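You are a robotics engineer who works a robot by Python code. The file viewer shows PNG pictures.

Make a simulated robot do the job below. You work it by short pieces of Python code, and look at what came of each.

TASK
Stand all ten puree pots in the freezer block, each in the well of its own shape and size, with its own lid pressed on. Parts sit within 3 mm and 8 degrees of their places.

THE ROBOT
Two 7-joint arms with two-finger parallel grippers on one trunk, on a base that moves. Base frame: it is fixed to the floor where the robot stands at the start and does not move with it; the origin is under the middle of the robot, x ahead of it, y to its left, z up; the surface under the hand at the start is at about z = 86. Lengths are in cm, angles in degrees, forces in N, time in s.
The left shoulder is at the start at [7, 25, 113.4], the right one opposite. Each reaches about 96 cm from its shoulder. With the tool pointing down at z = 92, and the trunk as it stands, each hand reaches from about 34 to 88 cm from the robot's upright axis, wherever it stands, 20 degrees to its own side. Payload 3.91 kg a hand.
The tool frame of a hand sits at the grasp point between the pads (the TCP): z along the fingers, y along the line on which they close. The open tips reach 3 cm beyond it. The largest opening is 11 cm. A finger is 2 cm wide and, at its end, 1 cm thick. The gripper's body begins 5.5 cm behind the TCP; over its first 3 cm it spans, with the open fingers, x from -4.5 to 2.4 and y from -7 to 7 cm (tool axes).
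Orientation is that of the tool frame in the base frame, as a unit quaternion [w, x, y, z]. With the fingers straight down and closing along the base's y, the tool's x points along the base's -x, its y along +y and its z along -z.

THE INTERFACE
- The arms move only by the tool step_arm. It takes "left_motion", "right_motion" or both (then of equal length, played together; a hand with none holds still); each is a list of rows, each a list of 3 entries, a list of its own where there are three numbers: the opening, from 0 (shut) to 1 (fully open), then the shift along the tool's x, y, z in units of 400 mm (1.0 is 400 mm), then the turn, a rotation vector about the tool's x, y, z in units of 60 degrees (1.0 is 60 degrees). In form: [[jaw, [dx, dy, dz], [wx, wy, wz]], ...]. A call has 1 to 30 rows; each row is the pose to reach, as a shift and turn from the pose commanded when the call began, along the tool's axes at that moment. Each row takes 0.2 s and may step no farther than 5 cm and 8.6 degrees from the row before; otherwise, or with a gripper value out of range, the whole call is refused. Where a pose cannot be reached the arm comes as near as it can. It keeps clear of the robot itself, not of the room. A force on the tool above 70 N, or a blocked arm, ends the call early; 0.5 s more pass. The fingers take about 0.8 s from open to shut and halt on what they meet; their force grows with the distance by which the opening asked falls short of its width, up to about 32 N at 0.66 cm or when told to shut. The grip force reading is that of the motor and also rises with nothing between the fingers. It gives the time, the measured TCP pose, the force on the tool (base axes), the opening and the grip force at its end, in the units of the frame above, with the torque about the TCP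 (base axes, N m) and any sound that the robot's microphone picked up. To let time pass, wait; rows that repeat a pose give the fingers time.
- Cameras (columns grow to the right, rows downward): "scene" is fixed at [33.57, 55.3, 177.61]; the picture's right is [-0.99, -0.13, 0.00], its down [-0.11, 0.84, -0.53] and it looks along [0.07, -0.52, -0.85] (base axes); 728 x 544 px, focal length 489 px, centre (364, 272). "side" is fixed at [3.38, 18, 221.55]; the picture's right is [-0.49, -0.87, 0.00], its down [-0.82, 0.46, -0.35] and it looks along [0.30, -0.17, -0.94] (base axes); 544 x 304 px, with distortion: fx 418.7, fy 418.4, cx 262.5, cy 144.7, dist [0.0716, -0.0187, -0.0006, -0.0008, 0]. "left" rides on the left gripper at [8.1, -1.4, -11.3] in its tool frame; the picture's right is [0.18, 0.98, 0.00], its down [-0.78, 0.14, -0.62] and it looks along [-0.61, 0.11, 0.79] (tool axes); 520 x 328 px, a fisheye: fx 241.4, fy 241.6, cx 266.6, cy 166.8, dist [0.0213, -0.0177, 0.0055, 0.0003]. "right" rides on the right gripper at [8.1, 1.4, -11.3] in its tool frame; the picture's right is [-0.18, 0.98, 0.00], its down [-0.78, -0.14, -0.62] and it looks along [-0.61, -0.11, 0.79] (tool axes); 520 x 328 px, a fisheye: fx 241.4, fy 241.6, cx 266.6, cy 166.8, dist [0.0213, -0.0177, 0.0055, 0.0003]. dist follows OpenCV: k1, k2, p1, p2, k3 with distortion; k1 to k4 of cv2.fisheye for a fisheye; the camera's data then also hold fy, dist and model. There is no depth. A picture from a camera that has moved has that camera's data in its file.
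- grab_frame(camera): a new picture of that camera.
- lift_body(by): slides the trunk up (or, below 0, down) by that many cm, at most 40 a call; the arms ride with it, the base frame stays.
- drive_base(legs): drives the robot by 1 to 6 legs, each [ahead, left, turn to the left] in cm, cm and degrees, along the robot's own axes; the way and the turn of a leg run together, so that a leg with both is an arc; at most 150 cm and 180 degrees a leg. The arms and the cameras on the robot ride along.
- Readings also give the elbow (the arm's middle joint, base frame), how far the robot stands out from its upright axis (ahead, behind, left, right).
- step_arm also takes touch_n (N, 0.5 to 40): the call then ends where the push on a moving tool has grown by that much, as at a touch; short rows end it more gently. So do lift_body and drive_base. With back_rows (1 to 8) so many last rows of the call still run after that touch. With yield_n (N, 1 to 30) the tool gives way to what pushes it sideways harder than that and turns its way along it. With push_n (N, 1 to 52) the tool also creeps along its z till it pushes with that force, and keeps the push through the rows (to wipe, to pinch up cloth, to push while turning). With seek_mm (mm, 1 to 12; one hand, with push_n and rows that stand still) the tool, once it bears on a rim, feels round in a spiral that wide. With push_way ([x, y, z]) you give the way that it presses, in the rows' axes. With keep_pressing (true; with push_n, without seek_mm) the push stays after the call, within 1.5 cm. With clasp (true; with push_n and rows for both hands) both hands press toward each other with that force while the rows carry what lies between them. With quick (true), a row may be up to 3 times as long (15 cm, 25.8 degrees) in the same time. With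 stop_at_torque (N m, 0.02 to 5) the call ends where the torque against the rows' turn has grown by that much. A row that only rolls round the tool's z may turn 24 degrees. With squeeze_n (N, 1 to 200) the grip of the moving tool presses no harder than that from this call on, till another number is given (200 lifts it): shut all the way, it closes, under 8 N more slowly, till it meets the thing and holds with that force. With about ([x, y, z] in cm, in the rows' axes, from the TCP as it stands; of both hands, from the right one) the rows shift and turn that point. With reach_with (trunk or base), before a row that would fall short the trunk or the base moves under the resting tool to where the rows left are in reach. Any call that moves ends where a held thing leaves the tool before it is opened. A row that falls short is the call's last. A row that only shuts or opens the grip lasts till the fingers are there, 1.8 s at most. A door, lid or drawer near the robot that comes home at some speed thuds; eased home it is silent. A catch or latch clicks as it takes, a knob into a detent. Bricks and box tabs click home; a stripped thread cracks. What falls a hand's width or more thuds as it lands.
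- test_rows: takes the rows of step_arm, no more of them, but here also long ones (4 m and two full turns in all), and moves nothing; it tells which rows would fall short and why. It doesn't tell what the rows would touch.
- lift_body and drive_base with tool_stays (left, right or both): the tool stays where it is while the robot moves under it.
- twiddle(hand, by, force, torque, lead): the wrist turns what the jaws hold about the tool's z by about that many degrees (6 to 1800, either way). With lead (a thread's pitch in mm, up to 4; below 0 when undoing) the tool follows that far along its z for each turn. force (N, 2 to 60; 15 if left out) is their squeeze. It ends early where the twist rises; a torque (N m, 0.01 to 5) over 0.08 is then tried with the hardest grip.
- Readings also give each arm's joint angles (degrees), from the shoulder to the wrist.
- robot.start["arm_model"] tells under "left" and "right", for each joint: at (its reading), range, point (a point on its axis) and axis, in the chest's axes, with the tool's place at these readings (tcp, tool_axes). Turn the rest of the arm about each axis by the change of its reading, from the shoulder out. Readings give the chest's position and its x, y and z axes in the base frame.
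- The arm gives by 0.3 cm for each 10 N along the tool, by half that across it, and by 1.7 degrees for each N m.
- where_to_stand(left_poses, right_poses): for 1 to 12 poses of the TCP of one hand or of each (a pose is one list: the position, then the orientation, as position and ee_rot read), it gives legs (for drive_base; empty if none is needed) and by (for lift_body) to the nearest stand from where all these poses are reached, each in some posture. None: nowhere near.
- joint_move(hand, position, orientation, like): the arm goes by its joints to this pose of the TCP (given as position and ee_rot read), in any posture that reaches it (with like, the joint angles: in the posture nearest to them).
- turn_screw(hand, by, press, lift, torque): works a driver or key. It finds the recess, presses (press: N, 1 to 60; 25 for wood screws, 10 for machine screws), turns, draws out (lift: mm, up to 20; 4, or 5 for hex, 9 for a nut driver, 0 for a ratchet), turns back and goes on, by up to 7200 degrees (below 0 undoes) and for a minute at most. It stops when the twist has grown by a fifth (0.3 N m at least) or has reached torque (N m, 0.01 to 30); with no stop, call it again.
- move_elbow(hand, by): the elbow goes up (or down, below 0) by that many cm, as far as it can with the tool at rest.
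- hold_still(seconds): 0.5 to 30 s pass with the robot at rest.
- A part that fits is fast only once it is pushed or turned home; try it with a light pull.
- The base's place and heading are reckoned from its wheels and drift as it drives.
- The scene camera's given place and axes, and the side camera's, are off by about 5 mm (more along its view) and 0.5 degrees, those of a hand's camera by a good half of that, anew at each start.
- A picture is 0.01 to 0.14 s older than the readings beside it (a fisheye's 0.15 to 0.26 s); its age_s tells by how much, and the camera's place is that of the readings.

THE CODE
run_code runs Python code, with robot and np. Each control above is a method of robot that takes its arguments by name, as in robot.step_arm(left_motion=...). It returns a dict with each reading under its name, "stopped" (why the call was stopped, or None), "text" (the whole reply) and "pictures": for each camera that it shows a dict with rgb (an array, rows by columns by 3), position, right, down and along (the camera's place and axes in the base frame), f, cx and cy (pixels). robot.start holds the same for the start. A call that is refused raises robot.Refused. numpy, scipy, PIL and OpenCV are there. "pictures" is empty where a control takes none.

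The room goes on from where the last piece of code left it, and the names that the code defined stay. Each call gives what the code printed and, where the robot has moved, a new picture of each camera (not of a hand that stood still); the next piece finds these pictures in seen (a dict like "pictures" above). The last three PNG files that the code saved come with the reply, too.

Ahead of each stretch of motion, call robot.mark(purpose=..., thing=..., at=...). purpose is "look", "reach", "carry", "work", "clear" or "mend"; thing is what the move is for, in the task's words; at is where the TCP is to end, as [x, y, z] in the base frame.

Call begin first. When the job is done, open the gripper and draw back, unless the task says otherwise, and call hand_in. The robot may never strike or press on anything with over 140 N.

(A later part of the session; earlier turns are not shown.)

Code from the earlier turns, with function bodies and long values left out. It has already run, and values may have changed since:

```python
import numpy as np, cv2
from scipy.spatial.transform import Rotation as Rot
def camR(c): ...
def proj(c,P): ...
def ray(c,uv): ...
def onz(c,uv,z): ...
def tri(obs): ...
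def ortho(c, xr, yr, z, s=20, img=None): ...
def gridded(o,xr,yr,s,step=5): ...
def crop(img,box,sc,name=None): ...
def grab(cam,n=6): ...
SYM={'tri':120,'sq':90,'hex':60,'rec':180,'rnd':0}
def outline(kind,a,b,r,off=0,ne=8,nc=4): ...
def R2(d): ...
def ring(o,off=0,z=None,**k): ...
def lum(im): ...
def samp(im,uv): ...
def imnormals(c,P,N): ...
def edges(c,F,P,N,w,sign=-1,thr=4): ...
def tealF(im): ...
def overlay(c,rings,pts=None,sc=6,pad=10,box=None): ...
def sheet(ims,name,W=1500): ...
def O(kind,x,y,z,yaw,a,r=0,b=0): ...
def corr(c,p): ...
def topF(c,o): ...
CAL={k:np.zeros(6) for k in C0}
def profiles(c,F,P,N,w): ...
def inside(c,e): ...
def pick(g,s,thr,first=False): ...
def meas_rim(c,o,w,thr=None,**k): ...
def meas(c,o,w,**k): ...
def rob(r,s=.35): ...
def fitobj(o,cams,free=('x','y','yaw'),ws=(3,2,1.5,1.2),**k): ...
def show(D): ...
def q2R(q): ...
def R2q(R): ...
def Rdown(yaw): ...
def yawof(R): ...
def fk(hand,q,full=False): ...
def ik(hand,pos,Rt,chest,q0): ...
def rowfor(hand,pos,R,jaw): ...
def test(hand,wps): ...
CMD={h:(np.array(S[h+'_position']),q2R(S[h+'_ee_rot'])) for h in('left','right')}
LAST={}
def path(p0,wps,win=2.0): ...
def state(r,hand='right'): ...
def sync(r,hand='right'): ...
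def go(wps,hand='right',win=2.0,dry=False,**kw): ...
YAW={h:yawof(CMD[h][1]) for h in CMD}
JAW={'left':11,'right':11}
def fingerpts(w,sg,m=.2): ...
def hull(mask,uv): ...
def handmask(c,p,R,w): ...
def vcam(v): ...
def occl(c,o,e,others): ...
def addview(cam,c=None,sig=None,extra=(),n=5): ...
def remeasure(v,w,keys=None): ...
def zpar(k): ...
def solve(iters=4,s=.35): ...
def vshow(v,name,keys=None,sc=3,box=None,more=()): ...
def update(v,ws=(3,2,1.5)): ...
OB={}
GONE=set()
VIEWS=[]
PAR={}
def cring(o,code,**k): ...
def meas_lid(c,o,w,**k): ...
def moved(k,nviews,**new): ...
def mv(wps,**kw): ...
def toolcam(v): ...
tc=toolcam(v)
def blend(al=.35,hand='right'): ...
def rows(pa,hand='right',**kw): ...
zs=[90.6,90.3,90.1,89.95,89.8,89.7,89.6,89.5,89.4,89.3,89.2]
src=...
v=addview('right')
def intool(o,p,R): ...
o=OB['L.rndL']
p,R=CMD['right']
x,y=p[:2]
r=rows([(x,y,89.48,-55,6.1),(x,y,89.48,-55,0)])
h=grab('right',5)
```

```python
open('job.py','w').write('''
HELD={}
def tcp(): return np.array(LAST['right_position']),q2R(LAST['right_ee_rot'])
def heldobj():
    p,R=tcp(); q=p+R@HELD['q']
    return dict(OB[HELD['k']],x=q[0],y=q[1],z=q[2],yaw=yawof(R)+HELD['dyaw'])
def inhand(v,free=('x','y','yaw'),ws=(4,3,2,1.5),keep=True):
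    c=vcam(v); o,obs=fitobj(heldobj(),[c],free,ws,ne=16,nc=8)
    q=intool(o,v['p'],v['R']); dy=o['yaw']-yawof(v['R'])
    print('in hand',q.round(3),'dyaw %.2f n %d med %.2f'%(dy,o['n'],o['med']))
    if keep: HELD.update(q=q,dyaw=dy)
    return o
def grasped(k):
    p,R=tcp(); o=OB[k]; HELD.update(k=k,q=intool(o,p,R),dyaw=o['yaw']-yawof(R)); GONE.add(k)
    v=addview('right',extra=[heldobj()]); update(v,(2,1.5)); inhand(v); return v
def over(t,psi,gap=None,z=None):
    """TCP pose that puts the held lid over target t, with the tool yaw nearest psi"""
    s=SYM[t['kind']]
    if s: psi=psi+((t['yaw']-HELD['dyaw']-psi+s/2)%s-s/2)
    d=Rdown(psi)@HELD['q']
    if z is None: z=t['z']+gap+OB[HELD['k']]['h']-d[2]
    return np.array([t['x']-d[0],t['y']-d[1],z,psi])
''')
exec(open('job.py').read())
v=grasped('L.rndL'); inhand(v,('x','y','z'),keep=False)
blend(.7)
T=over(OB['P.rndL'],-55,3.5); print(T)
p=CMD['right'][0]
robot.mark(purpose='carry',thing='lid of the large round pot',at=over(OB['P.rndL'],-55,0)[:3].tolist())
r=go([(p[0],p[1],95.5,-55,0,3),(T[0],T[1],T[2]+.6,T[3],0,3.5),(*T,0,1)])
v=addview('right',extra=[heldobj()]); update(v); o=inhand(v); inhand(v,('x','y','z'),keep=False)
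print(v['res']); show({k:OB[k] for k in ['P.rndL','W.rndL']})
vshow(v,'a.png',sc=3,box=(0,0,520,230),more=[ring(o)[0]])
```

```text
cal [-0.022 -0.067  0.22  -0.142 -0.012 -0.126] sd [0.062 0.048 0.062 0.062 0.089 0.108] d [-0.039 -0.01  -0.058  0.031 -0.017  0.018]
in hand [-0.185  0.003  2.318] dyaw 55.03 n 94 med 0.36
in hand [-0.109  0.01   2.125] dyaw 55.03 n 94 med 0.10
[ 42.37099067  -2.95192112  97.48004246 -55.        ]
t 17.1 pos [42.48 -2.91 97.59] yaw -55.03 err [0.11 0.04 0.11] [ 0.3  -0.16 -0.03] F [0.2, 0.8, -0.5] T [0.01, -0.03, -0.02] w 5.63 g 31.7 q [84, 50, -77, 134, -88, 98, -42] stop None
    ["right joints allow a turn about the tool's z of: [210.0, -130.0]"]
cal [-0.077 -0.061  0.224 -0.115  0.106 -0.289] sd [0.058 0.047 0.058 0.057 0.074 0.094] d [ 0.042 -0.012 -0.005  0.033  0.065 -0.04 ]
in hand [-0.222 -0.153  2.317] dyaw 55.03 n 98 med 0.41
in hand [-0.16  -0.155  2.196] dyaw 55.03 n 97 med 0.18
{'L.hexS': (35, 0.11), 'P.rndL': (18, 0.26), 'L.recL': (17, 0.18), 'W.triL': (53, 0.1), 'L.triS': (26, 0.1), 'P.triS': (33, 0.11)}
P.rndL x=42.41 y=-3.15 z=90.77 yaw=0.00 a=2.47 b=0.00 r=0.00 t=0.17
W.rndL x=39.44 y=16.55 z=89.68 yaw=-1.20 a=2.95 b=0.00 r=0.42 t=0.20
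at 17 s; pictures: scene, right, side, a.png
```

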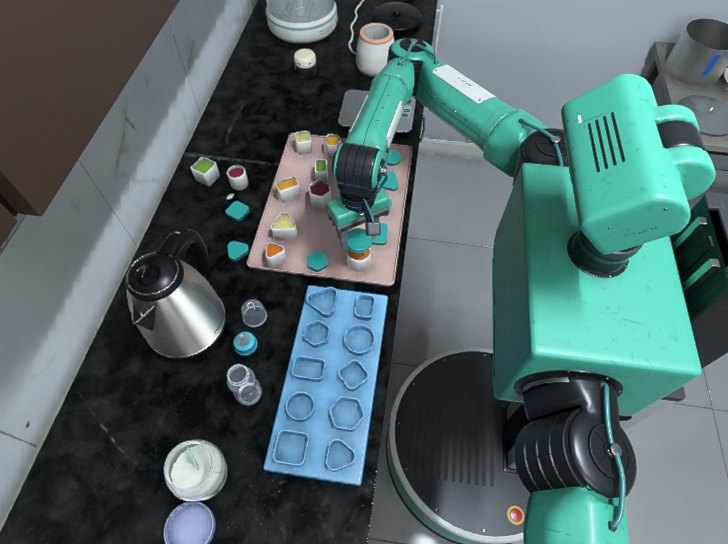

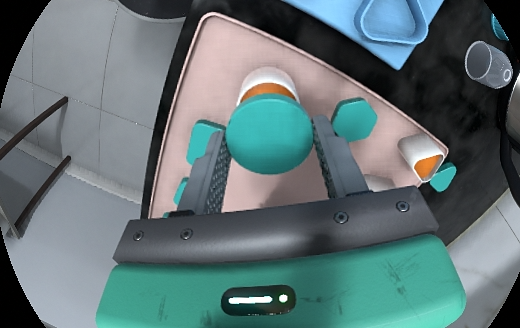

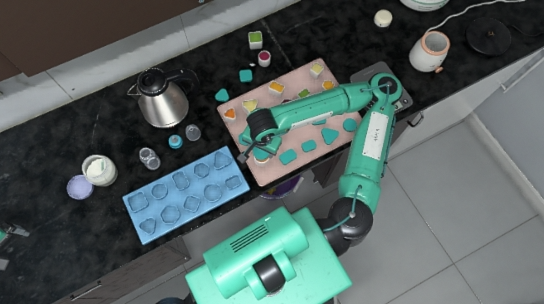

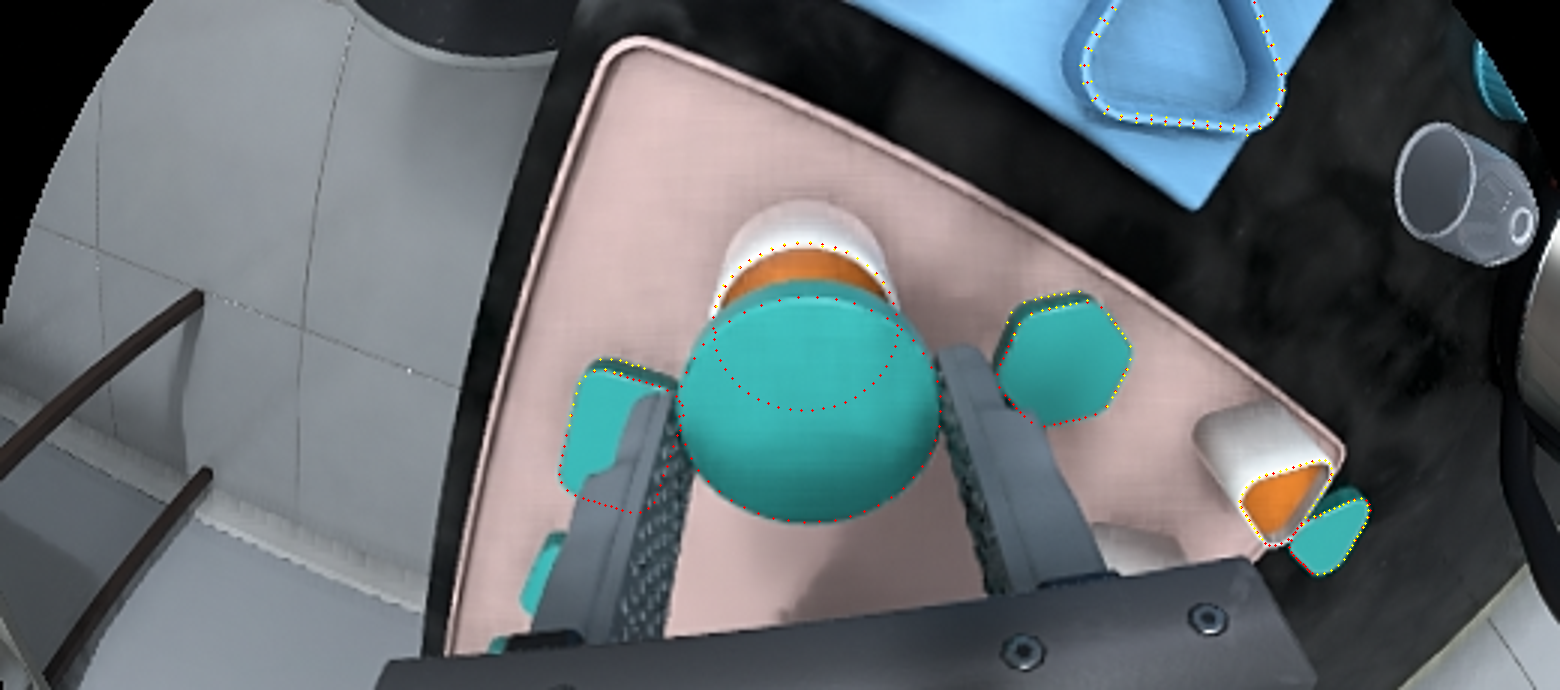

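```python
src=open('fit2.py').read()+'''
def meas_rim(c,o,w,thr=None,**k):
    im=c['rgb'].astype(np.float32); pot=o['cls']=='pot'; F=im.min(-1)*.3+lum(im)*.7 if pot else lum(im)
    thr=thr or (8 if pot else 3); m={}
    for sg in (-1,1):
        P,N=ring(o,sg*o['t']/2,**k); uv,n,s,pr,g=profiles(c,F,P,N,w)
        d,ok,st=pick(-sg*g,s,thr); e=uv+d[:,None]*n; m[sg]=(e,ok&inside(c,e),uv,st)
    px=((m[1][2]-m[-1][2])*n).sum(1); side=((proj(c,P-[0,0,1.])-uv)*n).sum(1)
    wd=((m[1][0]-m[-1][0])*n).sum(1)
    near=(side>.4)&pot&(m[1][3]<.6*m[-1][3])
    both=m[1][1]&m[-1][1]&(wd>.5)&(wd<px+2.2)&~near
    wide=px>2.6
    return [(0.,(m[1][0]+m[-1][0])/2,n,both&~wide),(-1.,m[-1][0],n,m[-1][1]&((near&(px>1))|wide)),(1.,m[1][0],n,m[1][1]&wide&~near)]
'''
open('fit2.py','w').write(src); exec(src)
for u in VIEWS[3:]: u['sig']=(.2,.4)
for w in (2,1.5):
    for u in VIEWS: remeasure(u,w)
    solve(3,max(.35,w/3))
print(CAL['right'].round(2))
def tcperr(u):
    c0=corr(u['c'],CAL['right']); c1=vcam(u); q=camR(c0)@(u['p']-c0['position']); return c1['position']+camR(c1).T@q-u['p'], np.degrees(Rot.from_matrix(camR(c1).T@camR(c0)).as_rotvec())
for u in VIEWS[2:]: print(u['p'],u['d'].round(2),np.round(tcperr(u),2).tolist(),np.mean([x[1] for x in u['res'].values()]).round(2))
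show({k:OB[k] for k in ['L.rndL','P.rndL','W.rndL']}); print({k:round(v,3) for k,v in PAR.items() if k[0]=='B'})
o=inhand(v,('x','y','z'),keep=False); show({'lid':o}); print(v['res'])
vshow(v,'a.png',sc=8,box=(200,55,340,185),more=[ring(o)[0],cring(o,1)[0]])
```

```text
[-0.06 -0.08  0.2  -0.09 -0.04 -0.04]
[ 45.2  -36.13 111.25] [-0.16  0.07  0.09 -0.2  -0.04  0.03] [[0.11, -0.19, 0.0], [-0.04, -0.19, -0.05]] 0.11
[ 46.89 -20.99 111.3 ] [ 0.04 -0.1  -0.04 -0.15  0.02 -0.05] [[-0.07, 0.05, -0.01], [-0.04, -0.14, 0.05]] 0.11
[ 46.06 -11.44  93.99] [ 0.05  0.02  0.02  0.01 -0.07 -0.09] [[0.04, -0.01, -0.0], [-0.04, 0.1, 0.03]] 0.11
[ 51.7  -12.68  91.05] [-0.07  0.04  0.02  0.01  0.   -0.02] [[-0.04, -0.06, 0.01], [0.01, 0.02, 0.02]] 0.1
[ 51.7  -12.68  89.38] [-0.   -0.02  0.07  0.05 -0.07  0.01] [[-0.01, -0.03, -0.07], [0.02, 0.07, -0.05]] 0.11
[ 51.8  -12.63  89.64] [-0.07 -0.   -0.05  0.04 -0.03  0.01] [[-0.09, 0.0, 0.03], [0.03, 0.04, -0.03]] 0.1
[42.48 -2.91 97.59] [ 0.08 -0.03  0.    0.02  0.05 -0.07] [[0.07, 0.06, -0.02], [0.01, 0.01, 0.09]] 0.1
L.rndL x=51.54 y=-12.80 z=87.32 yaw=0.00 a=2.83 b=0.00 r=0.00 h=0.89
P.rndL x=42.42 y=-3.11 z=90.78 yaw=0.00 a=2.47 b=0.00 r=0.00 t=0.16
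W.rndL x=39.52 y=16.60 z=89.67 yaw=-1.20 a=2.95 b=0.00 r=0.42 t=0.20
{('B', 'scene', 'lid'): np.float64(-0.088), ('B', 'scene', 'pot'): np.float64(0.0), ('B', 'scene', 'well'): np.float64(0.0), ('B', 'side', 'lid'): np.float64(-0.088), ('B', 'side', 'pot'): np.float64(0.0), ('B', 'side', 'well'): np.float64(0.0), ('B', 'right', 'lid'): np.float64(-0.011), ('B', 'right', 'pot'): np.float64(0.115), ('B', 'right', 'well'): np.float64(0.0)}
in hand [-0.112 -0.127  2.195] dyaw 55.03 n 97 med 0.17
lid x=42.45 y=-3.06 z=95.39 yaw=-0.00 a=2.83 b=0.00 r=0.00 h=0.89 n=97.00 med=0.17
{'L.hexS': (35, 0.08), 'P.rndL': (18, 0.08), 'L.recL': (17, 0.17), 'W.triL': (26, 0.07), 'L.triS': (26, 0.1), 'P.triS': (33, 0.12)}
at 17 s; pictures: a.png
```

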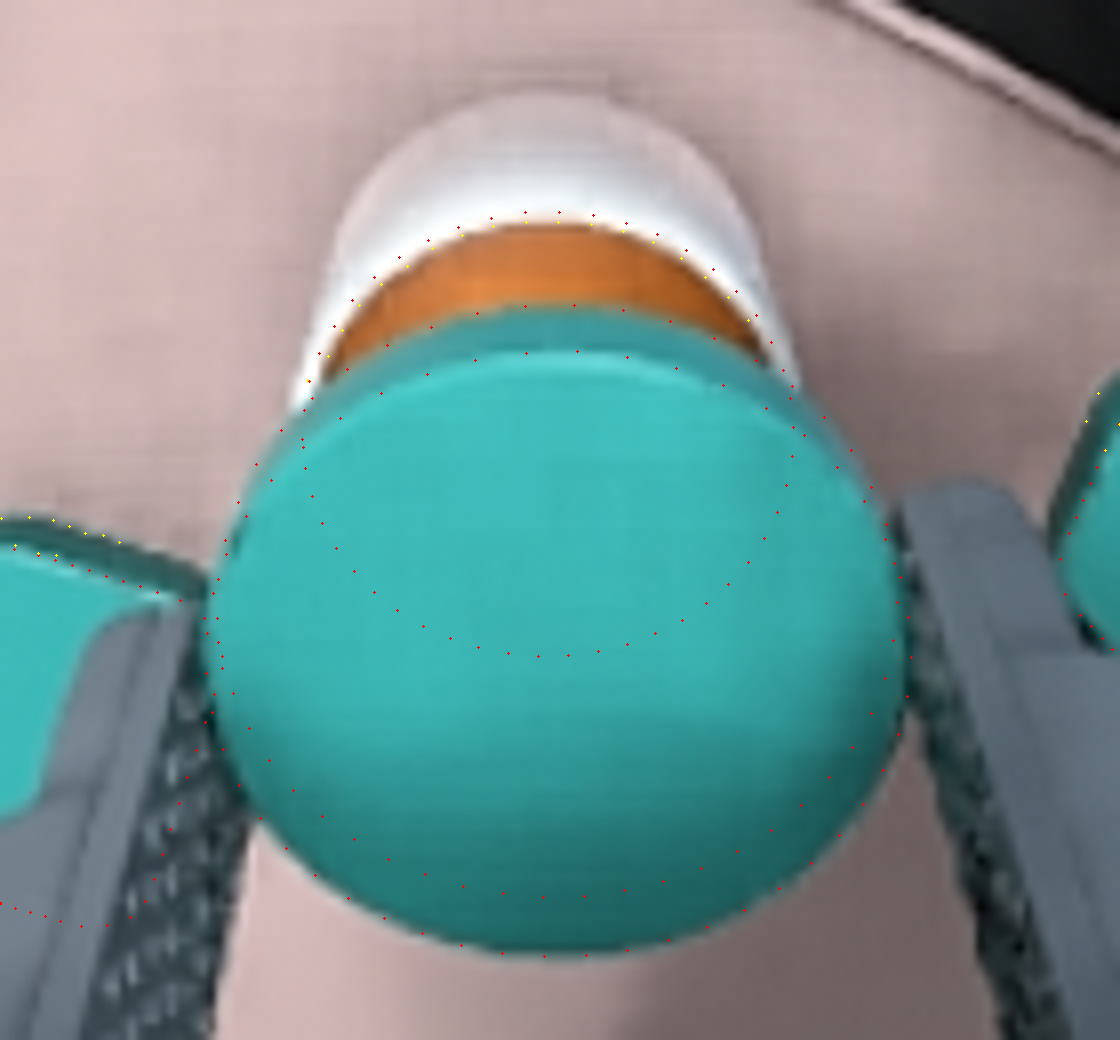

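```python
src=open('ba.py').read().replace("(.03,.06) if","(.06,.07) if"); open('ba.py','w').write(src); exec(src)
for u in VIEWS[3:]: u['sig']=(.06,.07)
solve(2)
open('job.py','w').write('''
def tcp(): return np.array(LAST['right_position']),q2R(LAST['right_ee_rot'])
def vtcp(u):
    c0=corr(u['c'],CAL['right']); c1=vcam(u); M=camR(c1).T@camR(c0)
    return c1['position']+M@(u['p']-c0['position']), M@u['R']
def heldobj(v=None):
    p,R=vtcp(v) if v else tcp(); q=p+R@HELD['q']
    return dict(OB[HELD['k']],x=q[0],y=q[1],z=q[2],yaw=yawof(R)+HELD['dyaw'])
def inhand(v,free=('x','y','z','yaw'),ws=(4,3,2,1.5),keep=True):
    c=vcam(v); o,obs=fitobj(heldobj(v),[c],free,ws,ne=16,nc=8); p,R=vtcp(v)
    q=intool(o,p,R); dy=o['yaw']-yawof(R)
    print('in hand',q.round(3),'dyaw %.2f n %d med %.2f | lid at %.2f %.2f %.2f yaw %.1f'%(dy,o['n'],o['med'],o['x'],o['y'],o['z'],o['yaw']))
    if keep: HELD.update(q=q,dyaw=dy)
    return o
def grasped(k):
    p,R=tcp(); o=OB[k]; HELD.update(k=k,q=intool(o,p,R),dyaw=o['yaw']-yawof(R)); GONE.add(k)
    v=addview('right',extra=[heldobj()]); update(v,(2,1.5)); inhand(v); return v
def wrap(d,s): return (d+s/2)%s-s/2 if s else 0.
def over(t,psi,gap=None,z=None):
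    """TCP pose that puts the held lid over target t, with the tool yaw nearest psi"""
    psi=psi+wrap(t['yaw']-HELD['dyaw']-psi,SYM[t['kind']])
    d=Rdown(psi)@HELD['q']
    if z is None: z=t['z']+gap+OB[HELD['k']]['h']-d[2]
    return np.array([t['x']-d[0],t['y']-d[1],z,psi])
def look(tk,ws=(3,2,1.5),extra=()):
    """picture with the lid in hand; sets the commanded place to the place seen"""
    v=addview('right',extra=[heldobj()]+list(extra)); update(v,ws); o=inhand(v); t=OB[tk]; p,R=vtcp(v)
    print('off target: %.3f %.3f gap %.2f yaw %.2f'%(o['x']-t['x'],o['y']-t['y'],o['z']-o['h']-t['z'],wrap(o['yaw']-t['yaw'],SYM[t['kind']])),'seen',v['res'].get(tk),'tilt',np.degrees(R[:2,2]).round(2),'tcp-cmd',(p-CMD['right'][0]).round(2))
    CMD['right']=(p,CMD['right'][1])
    return v,o
''')
exec(open('job.py').read())
o=inhand(v); CMD['right']=(vtcp(v)[0],CMD['right'][1])
T=over(OB['P.rndL'],-55,.3); print(T,CMD['right'][0])
r=go([(*T,0,1.5)])
v,o=look('P.rndL')
vshow(v,'a.png',sc=8,box=(200,55,340,185),more=[ring(o)[0],cring(o,1)[0],ring(OB['P.rndL'],.08,86.42)[0]])
```

```text
in hand [-0.16  -0.205  2.181] dyaw 55.03 n 98 med 0.16 | lid at 42.47 -3.08 95.39 yaw 0.1
[ 42.51402898  -2.88471158  94.16321971 -55.        ] [42.53889607 -2.84893597 97.5748317 ]
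t 18.5 pos [42.19 -2.95 94.05] yaw -54.92 err [-0.32 -0.07 -0.11] [ 0.25 -0.26  0.08] F [0.5, 0.2, -1.0] T [0.02, 0.0, 0.02] w 5.63 g 31.8 q [80, 50, -80, 134, -93, 96, -42] stop None
    ["right joints allow a turn about the tool's z of: [210.0, -130.0]"]
cal [-0.024 -0.054  0.176 -0.107 -0.008 -0.13 ] sd [0.077 0.063 0.077 0.06  0.083 0.103] d [-0.01   0.111  0.003 -0.015 -0.024  0.058]
in hand [-0.093  0.203  2.163] dyaw 55.03 n 90 med 0.10 | lid at 42.44 -2.99 91.96 yaw 0.0
off target: 0.002 0.099 gap 0.27 yaw 0.00 seen None tilt [0.28 0.25] tcp-cmd [-0.3  -0.15 -0.04]
at 19 s; pictures: scene, right, side, a.png
```

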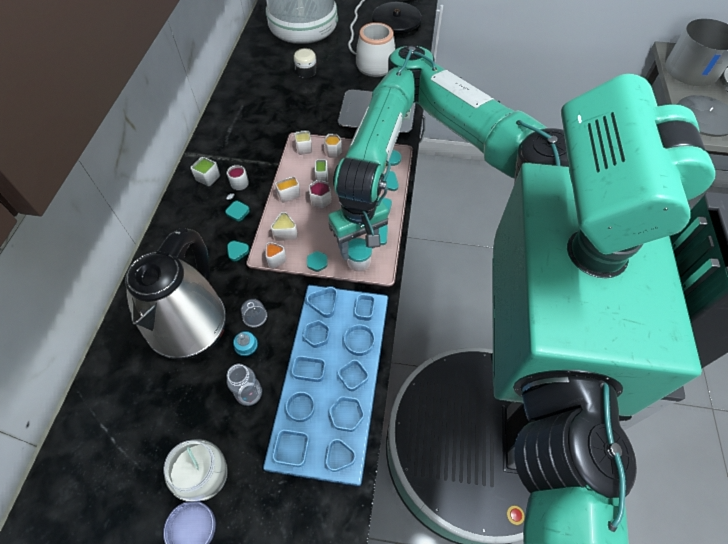

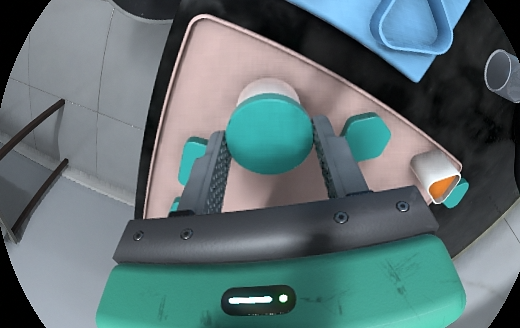

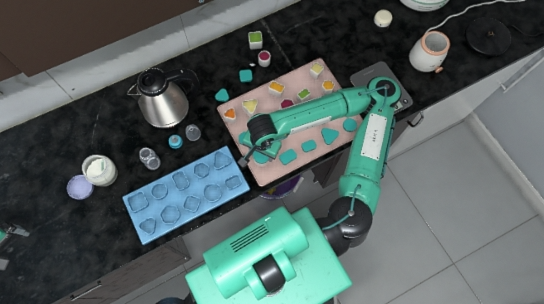

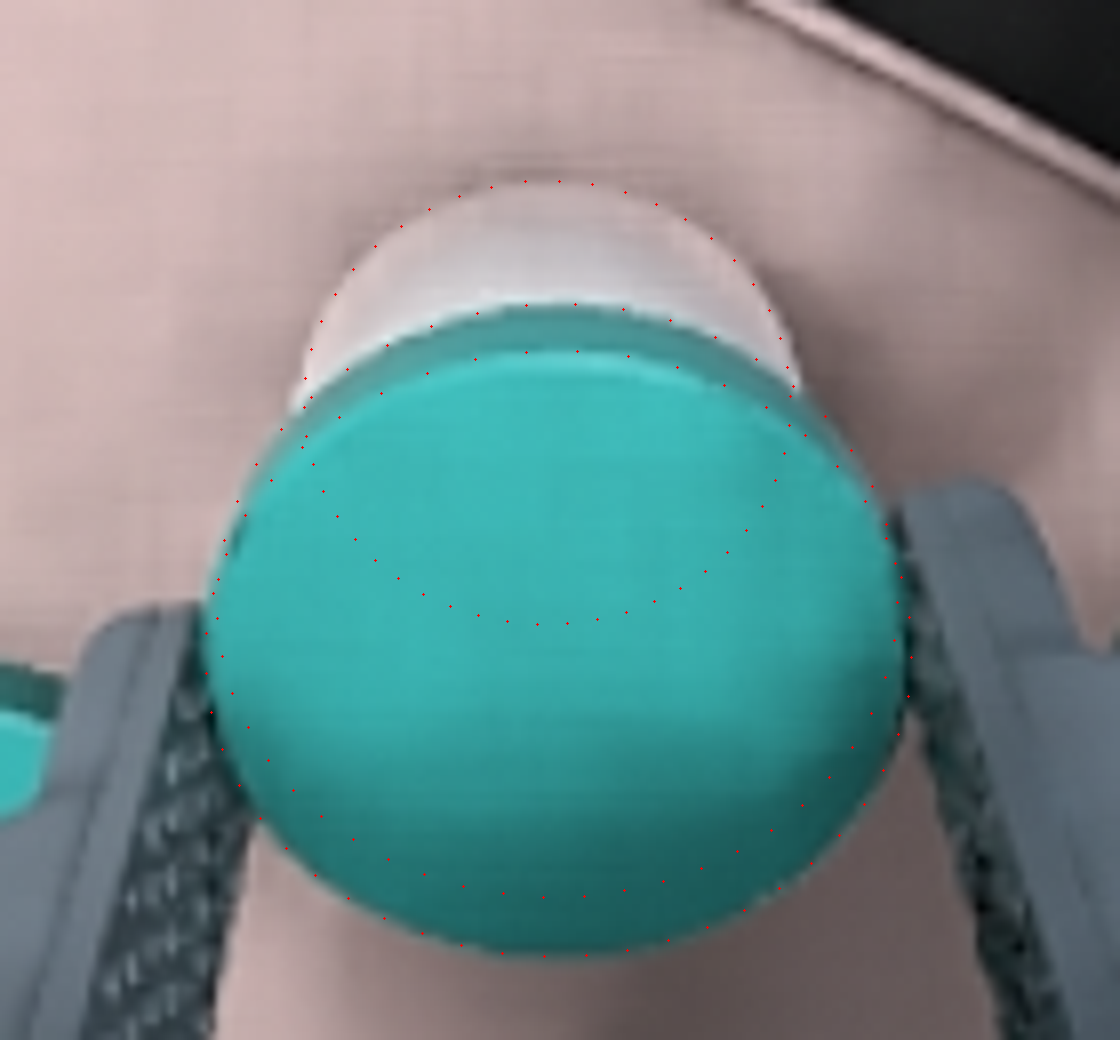

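```python
for u in VIEWS[2:]: print((u['R'].T@(u['c']['position']-u['p'])).round(2),(u['R'].T@u['c']['along']).round(4),(u['R'].T@u['c']['right']).round(4))
print(r['pictures'].keys())
if 'right' in r['pictures']: print(r['pictures']['right']['position'])
print(v['c']['position'],seen['right']['position'])
g=robot.grab_frame(camera='right'); print({k:x for k,x in g.items() if k!='pictures'},g['pictures']['right']['position'])
```

```text
[  8.18   1.48 -11.18] [-0.606  -0.1097  0.7879] [-1.783e-01  9.840e-01 -1.000e-04]
[  8.13   1.36 -11.23] [-0.606  -0.1107  0.7878] [-1.789e-01  9.839e-01  4.000e-04]
[  7.92   1.59 -11.24] [-0.6048 -0.11    0.7887] [-1.796e-01  9.837e-01 -6.000e-04]
[  7.97   1.49 -11.2 ] [-0.6053 -0.1101  0.7884] [-0.1773  0.9842  0.0013]
[  7.96   1.33 -11.34] [-0.6034 -0.1079  0.7901] [-1.766e-01  9.843e-01 -5.000e-04]
[  7.9    1.36 -11.13] [-0.6051 -0.1093  0.7886] [-0.1761  0.9843  0.0013]
[  7.94   1.14 -11.17] [-0.606  -0.1104  0.7878] [-1.788e-01  9.839e-01  2.000e-04]
[  7.97   1.52 -11.16] [-0.6047 -0.1102  0.7887] [-1.784e-01  9.840e-01  6.000e-04]
dict_keys([])
[ 38.8    4.4  105.23] [ 38.8    4.4  105.23]
{'stopped': None, 'text': 'taken', 'taken': ''} [ 38.8    4.4  105.23]
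at 19 s; pictures: none, as the robot has not moved
```

```python
open('job.py','a').write('''
MP=np.array([8.1,1.4,-11.3]); _r=np.array([-.1783,.984,0]); _r/=np.linalg.norm(_r); _a=np.array([-.6052,-.1097,.7885]); _a-=_r*(_a@_r); _a/=np.linalg.norm(_a); MR=np.array([_r,np.cross(_a,_r),_a])
def camtcp(c):
    R=Rot.from_matrix(camR(c).T@MR).as_matrix(); return c['position']-R@MP,R
def tcp(): return camtcp(robot.grab_frame(camera='right')['pictures']['right'])
''')
exec(open('job.py').read())
src=open('ba.py').read().replace("v['p']=np.array(LAST['right_position']); v['R']=q2R(LAST['right_ee_rot']);","v['p'],v['R']=camtcp(c);"); open('ba.py','w').write(src); exec(src)
for u in VIEWS[2:]: u['p'],u['R']=camtcp(u['c'])
TOUCHV=VIEWS[6]; print('touch',vtcp(TOUCHV)[0])
o=inhand(v); CMD['right']=(vtcp(v)[0],CMD['right'][1])
T=over(OB['P.rndL'],-55,0); print(T,CMD['right'][0])
robot.mark(purpose='work',thing='lid of the large round pot',at=[T[0],T[1],T[2]-.7])
r=rows([(T[0],T[1],T[2]+g,-55,0) for g in [.2,.1,0,-.1,-.2,-.3,-.4,-.5,-.6,-.7,-.8,-.9,-1.0]],touch_n=4)
v,o=look('P.rndL')
vshow(v,'a.png',sc=8,box=(200,55,340,185),more=[ring(o)[0],cring(o,1)[0],ring(OB['P.rndL'],.08,86.42)[0]])
```

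```text
touch [ 51.73141132 -12.79990719  89.31738037]
in hand [0.025 0.092 2.023] dyaw 55.03 n 90 med 0.10 | lid at 42.44 -2.99 91.96 yaw 0.0
[ 42.3810973   -3.16097147  93.70750281 -55.        ] [42.37439248 -3.07144262 93.97887264]
t 21.2 pos [42.34 -3.08 93.11] yaw -55.03 err [-0.04  0.08  0.4 ] [ 0.15 -0.21 -0.03] F [0.1, -0.1, -0.3] T [0.0, 0.01, 0.01] w 5.63 g 31.8 q [79, 50, -80, 134, -95, 95, -43] stop stopped in row 11 (right hand): the force on the tool changed by as much as was asked; the commanded pose now lies on the row's line, as far along as the tool got
    ["right joints allow a turn about the tool's z of: [210.0, -130.0]", "stopped in row 11 (right hand): the force on the tool changed by as much as was asked; the commanded pose now lies on the row's line, as far along as the tool got"]
cal [-0.017 -0.055  0.184 -0.088 -0.023 -0.131] sd [0.077 0.062 0.076 0.059 0.081 0.1  ] d [ 0.012 -0.016  0.114  0.038 -0.06   0.009]
in hand [0.028 0.088 2.031] dyaw 55.03 n 92 med 0.11 | lid at 42.43 -3.12 91.14 yaw 0.1
off target: -0.011 -0.039 gap -0.54 yaw 0.00 seen None tilt [0.09 0.24] tcp-cmd [-0.01 -0.04  0.47]
at 21 s; pictures: scene, right, side, a.png
```

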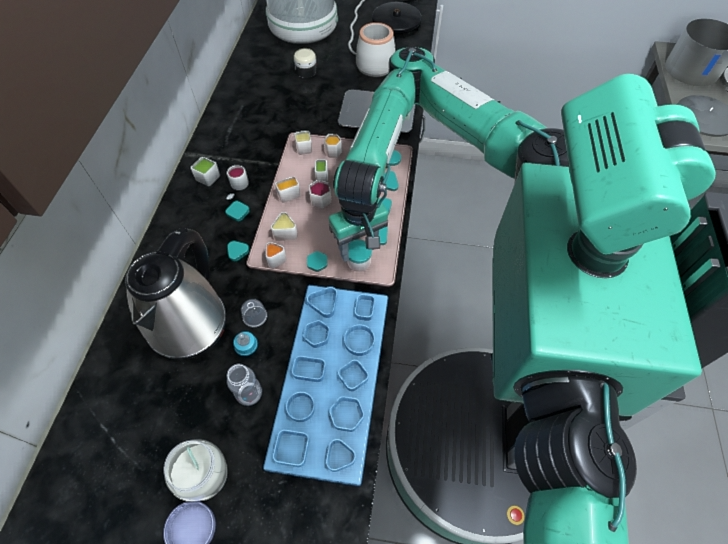

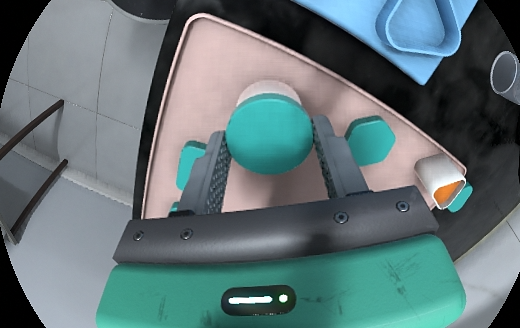

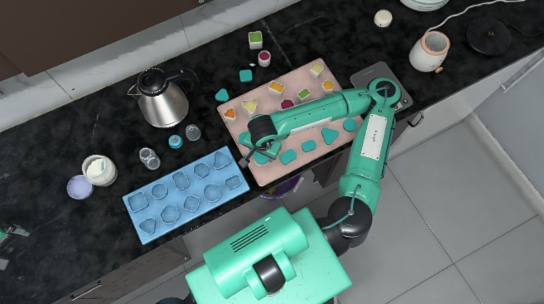

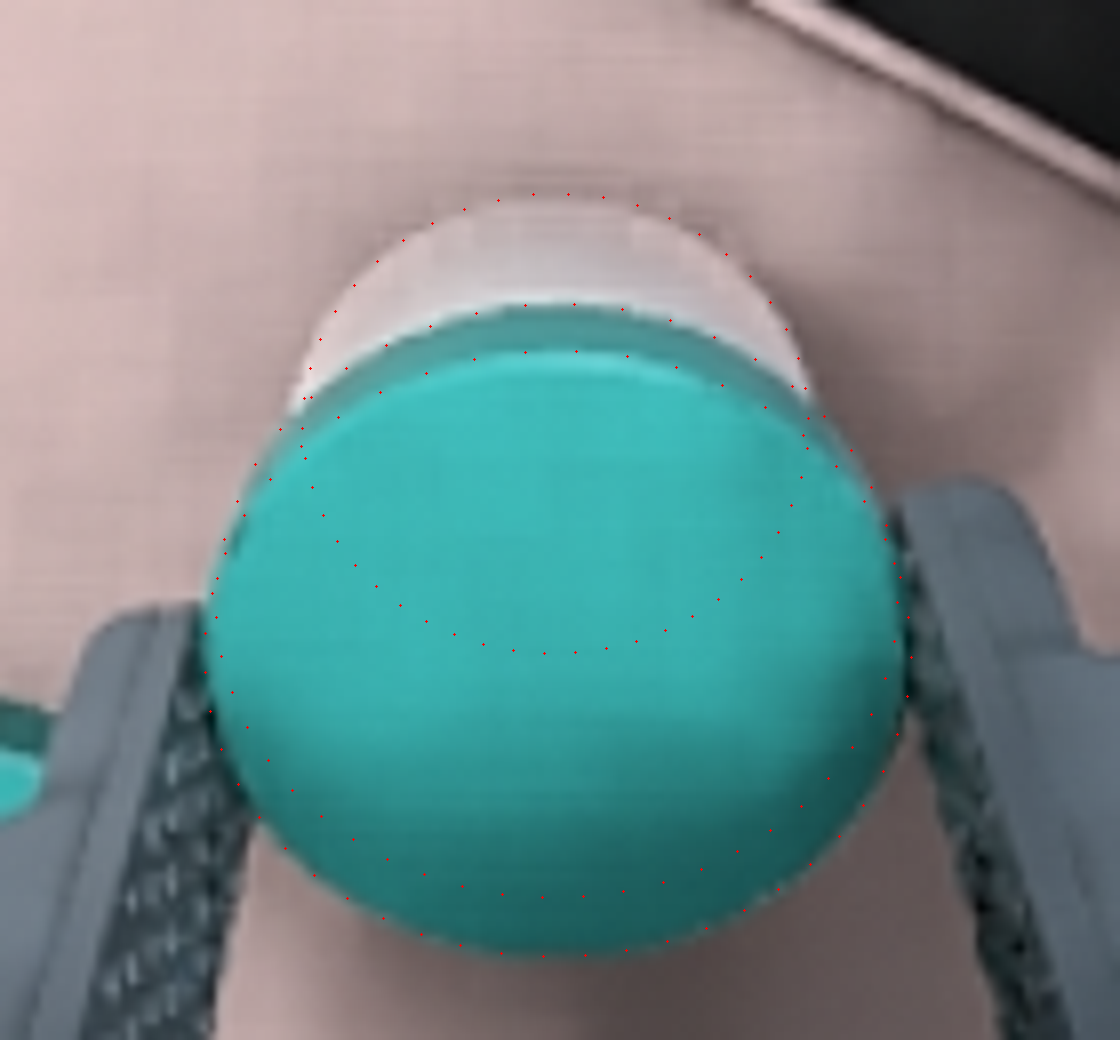

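```python
z0=[0,[0,0,0],[0,0,0]]
r=robot.step_arm(right_motion=[z0]*5,push_n=22); state(r); print(r['text'])
v,o=look('P.rndL')
vshow(v,'a.png',sc=8,box=(200,55,340,185),more=[ring(o)[0],cring(o,1)[0],ring(OB['P.rndL'],.08,86.42)[0]])
```

```text
t 22.6 pos [42.32 -3.07 93.03] yaw -55.03 err [-0.05  0.13 -0.14] [ 0.1  -0.31 -0.03] F [-2.2, 0.3, 20.6] T [-0.06, 0.14, 0.03] w 5.63 g 31.9 q [78, 50, -80, 134, -95, 95, -43] stop None
    ["right joints allow a turn about the tool's z of: [210.0, -130.0]", 'heard: snap']
time_s: 22.6
left_position: [45.43, 69.24, 112.05]
left_ee_rot: [0.0, -0.216, 0.976, -0.002]
left_ft_force: [0.4, 0.0, 0.1]
left_mean force: [-0.03, 0.09, 0.06]
left_torque: [-0.01, -0.02, -0.02]
left_grip_width: 10.99
left_finger_force: 0.1
left_joint angles: [112.2, 85.6, -86.4, 105.4, 99.1, -114.1, 46.9]
left_elbow: [13.1, 79.81, 115.42]
right_position: [42.32, -3.07, 93.03]
right_ee_rot: [0.002, 0.462, 0.887, 0.002]
right_ft_force: [-2.2, 0.3, 20.6]
right_mean force: [-0.83, -0.41, 17.93]
right_torque: [-0.06, 0.14, 0.03]
right_grip_width: 5.63
right_finger_force: 31.9
right_joint angles: [78.5, 50.5, -80.3, 133.6, -95.0, 95.3, -42.8]
right_elbow: [35.0, -39.5, 108.59]
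right joints allow a turn about the tool's z of: [210.0, -130.0]
trunk travel left (down, up): [-57.1, 36.9]
robot x, y, heading: [1.76, 14.97, 0.3]
stands out: [49.1, 29.0, 71.6, 61.8]
chest position: [1.76, 15.2, 113.63]
chest axes: [[1.0, 0.0001, -0.0014], [-0.0001, 1.0, -0.0014], [0.0014, 0.0014, 1.0]]
heard: snap
cal [-0.025 -0.055  0.213 -0.074 -0.023 -0.151] sd [0.077 0.062 0.075 0.058 0.08  0.098] d [ 0.016 -0.096 -0.001  0.078 -0.022  0.005]
in hand [0.04  0.078 1.978] dyaw 55.03 n 92 med 0.11 | lid at 42.40 -3.11 91.02 yaw 0.1
off target: -0.046 0.000 gap -0.65 yaw 0.00 seen None tilt [0.27 0.16] tcp-cmd [-0.02  0.01 -0.17]
at 23 s; pictures: scene, side, a.png
```

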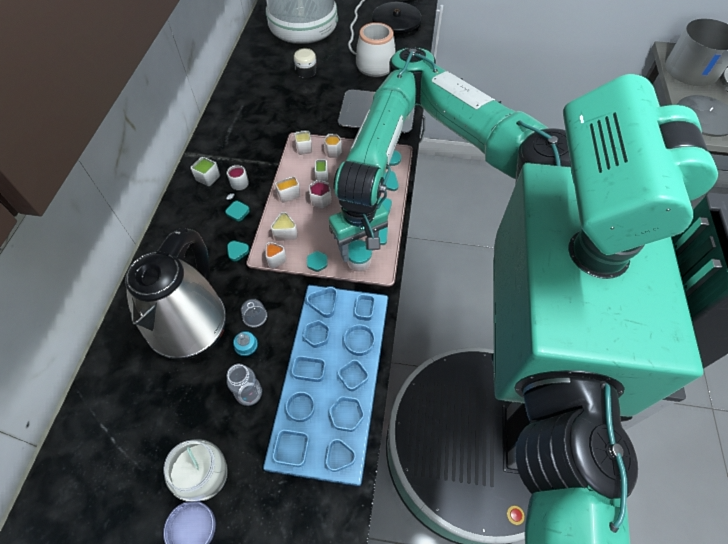

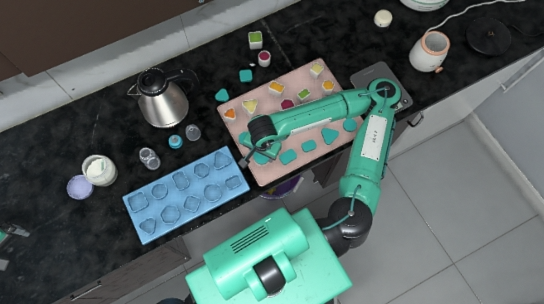

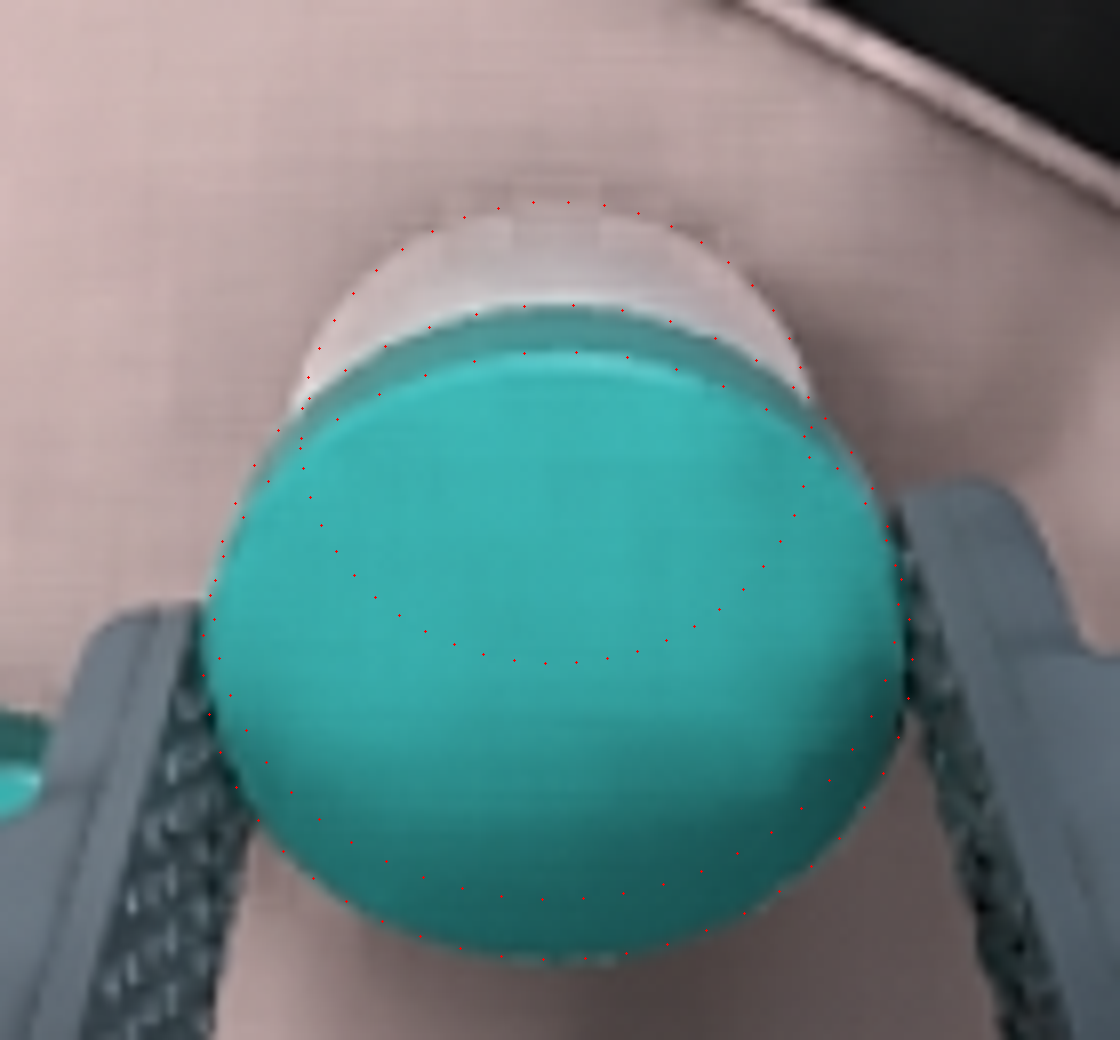

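```python
p=CMD['right'][0].copy(); GONE.add('P.rndL')
robot.mark(purpose='work',thing='lid of the large round pot',at=[p[0],p[1],p[2]+1.2])
r=go([(p[0],p[1],p[2]+1.3,-55,0,.8)],win=1)
v,o=look('P.rndL')
sheet([vshow(v,None,sc=5,box=(200,55,340,185),more=[ring(o)[0],ring(o,-.28,o['z']-4.6)[0]]),crop(grab('scene',3)['rgb'],(320,210,400,290),8)],'a.png')
```

```text
t 23.5 pos [42.18 -3.05 93.6 ] yaw -54.87 err [-0.17  0.14 -0.7 ] [ 0.25 -0.26  0.13] F [-0.1, 0.8, -1.2] T [0.01, -0.04, 0.0] w 5.63 g 32.3 q [79, 50, -80, 134, -94, 96, -42] stop None
    ["right joints allow a turn about the tool's z of: [210.0, -130.0]"]
cal [-0.031 -0.059  0.248 -0.047 -0.032 -0.167] sd [0.077 0.062 0.074 0.057 0.079 0.097] d [ 0.004 -0.145  0.12   0.063 -0.042 -0.07 ]
in hand [0.032 0.066 2.012] dyaw 55.03 n 92 med 0.10 | lid at 42.42 -3.11 91.41 yaw 0.1
off target: -0.026 0.013 gap -0.27 yaw 0.00 seen None tilt [0.13 0.29] tcp-cmd [ 0.03  0.   -0.88]
at 24 s; pictures: scene, right, side, a.png
```

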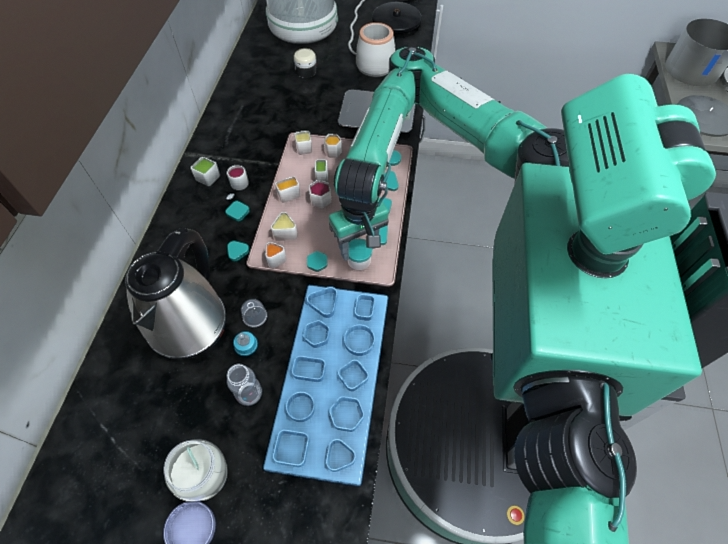

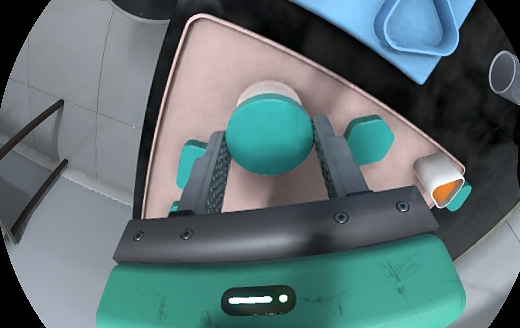

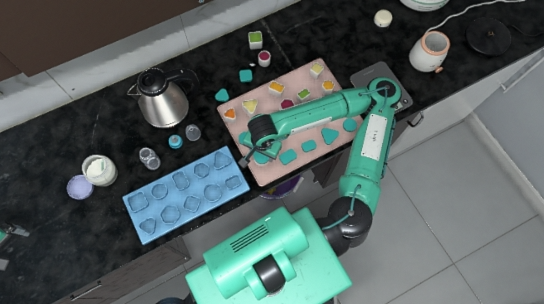

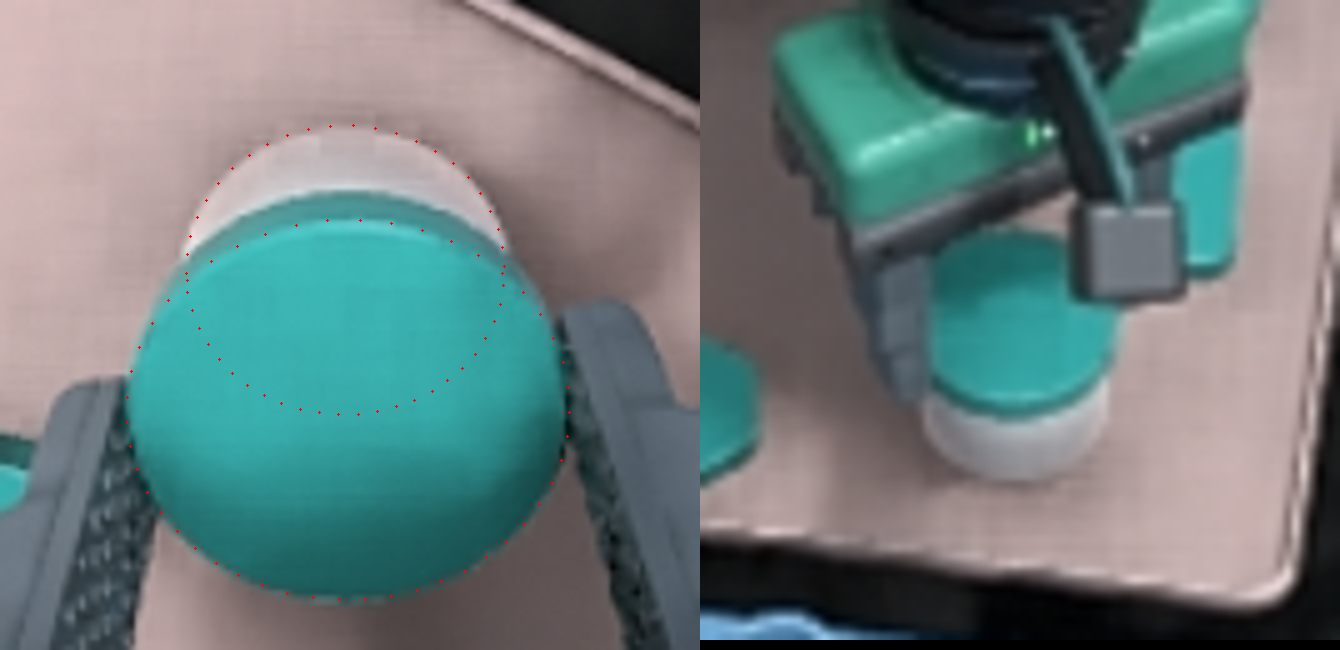

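```python
PH=4.6
def overwell(k,psi,gap):
    t=OB['W.'+k]; return over(t,psi,z=t['z']+gap+PH+HELD['q'][2])
T=overwell('rndL',-15,.8); p=CMD['right'][0].copy(); print(T)
robot.mark(purpose='carry',thing='large round pot',at=[T[0],T[1],T[2]-2.7])
r=go([(p[0],p[1],98.3,-55,0,2.5),(T[0],T[1],T[2]+1.8,T[3],0,3.5),(*T,0,1.2)])
def heldpot(o): return dict(o,h=PH)
v,o=look('W.rndL',ws=(4,3,2,1.5),extra=[heldpot(heldobj())]); print(v['res'])
show({k:OB[k] for k in OB if k[0]=='W'})
vshow(v,'a.png',sc=3,box=(0,0,520,230),more=[ring(o)[0],ring(o,-.28,o['z']-PH)[0]])
```

```text
[ 39.52644     16.51867567  97.06490094 -15.        ]
t 26.2 pos [39.4  16.57 97.16] yaw -15.17 err [-0.13  0.05  0.1 ] [ 0.13  0.1  -0.17] F [0.9, 0.4, -0.9] T [-0.01, 0.01, 0.0] w 5.63 g 31.6 q [88, 17, -84, 123, -89, 95, -59] stop None
    ["right joints allow a turn about the tool's z of: [230.0, -110.0]"]
cal [-0.106 -0.077  0.123 -0.065 -0.034 -0.141] sd [0.062 0.055 0.058 0.053 0.066 0.077] d [-0.076  0.187 -0.172 -0.093  0.017  0.047]
in hand [0.114 0.012 1.945] dyaw 55.03 n 70 med 0.18 | lid at 39.41 16.58 95.46 yaw 39.9
off target: -0.054 -0.118 gap 4.93 yaw 0.00 seen (15, 0.13) tilt [-0.03 -0.05] tcp-cmd [-0.01  0.02  0.34]
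{'W.hexS': (17, 0.21), 'W.rndL': (15, 0.13), 'L.recL': (55, 0.19), 'W.recL': (24, 0.05), 'W.recS': (25, 0.12), 'W.sqL': (48, 0.1), 'W.triL': (14, 0.07), 'W.hexL': (48, 0.09), 'W.rndS': (44, 0.07), 'W.triS': (25, 0.1), 'W.sqS': (48, 0.08)}
W.hexS x=48.05 y=16.60 z=89.63 yaw=-0.08 a=2.36 b=0.00 r=1.03 t=0.21
W.rndL x=39.46 y=16.69 z=89.63 yaw=-1.20 a=2.95 b=0.00 r=0.42 t=0.21
W.recL x=48.16 y=23.99 z=89.63 yaw=-0.59 a=2.97 b=1.99 r=1.10 t=0.21
W.recS x=39.34 y=9.29 z=89.64 yaw=89.16 a=2.52 b=1.78 r=1.11 t=0.21
W.sqL x=48.38 y=38.79 z=89.63 yaw=-1.04 a=2.69 b=0.00 r=1.06 t=0.21
W.triL x=47.93 y=9.16 z=89.63 yaw=179.13 a=2.39 b=0.00 r=1.36 t=0.21
W.hexL x=39.67 y=31.51 z=89.63 yaw=29.22 a=2.80 b=0.00 r=1.13 t=0.21
W.rndS x=48.27 y=31.39 z=89.63 yaw=-1.20 a=2.50 b=0.00 r=0.42 t=0.21
W.triS x=39.78 y=38.93 z=89.63 yaw=-0.79 a=2.03 b=0.00 r=1.36 t=0.21
W.sqS x=39.56 y=24.11 z=89.63 yaw=44.22 a=2.28 b=0.00 r=1.07 t=0.21
at 26 s; pictures: scene, right, side, a.png
```

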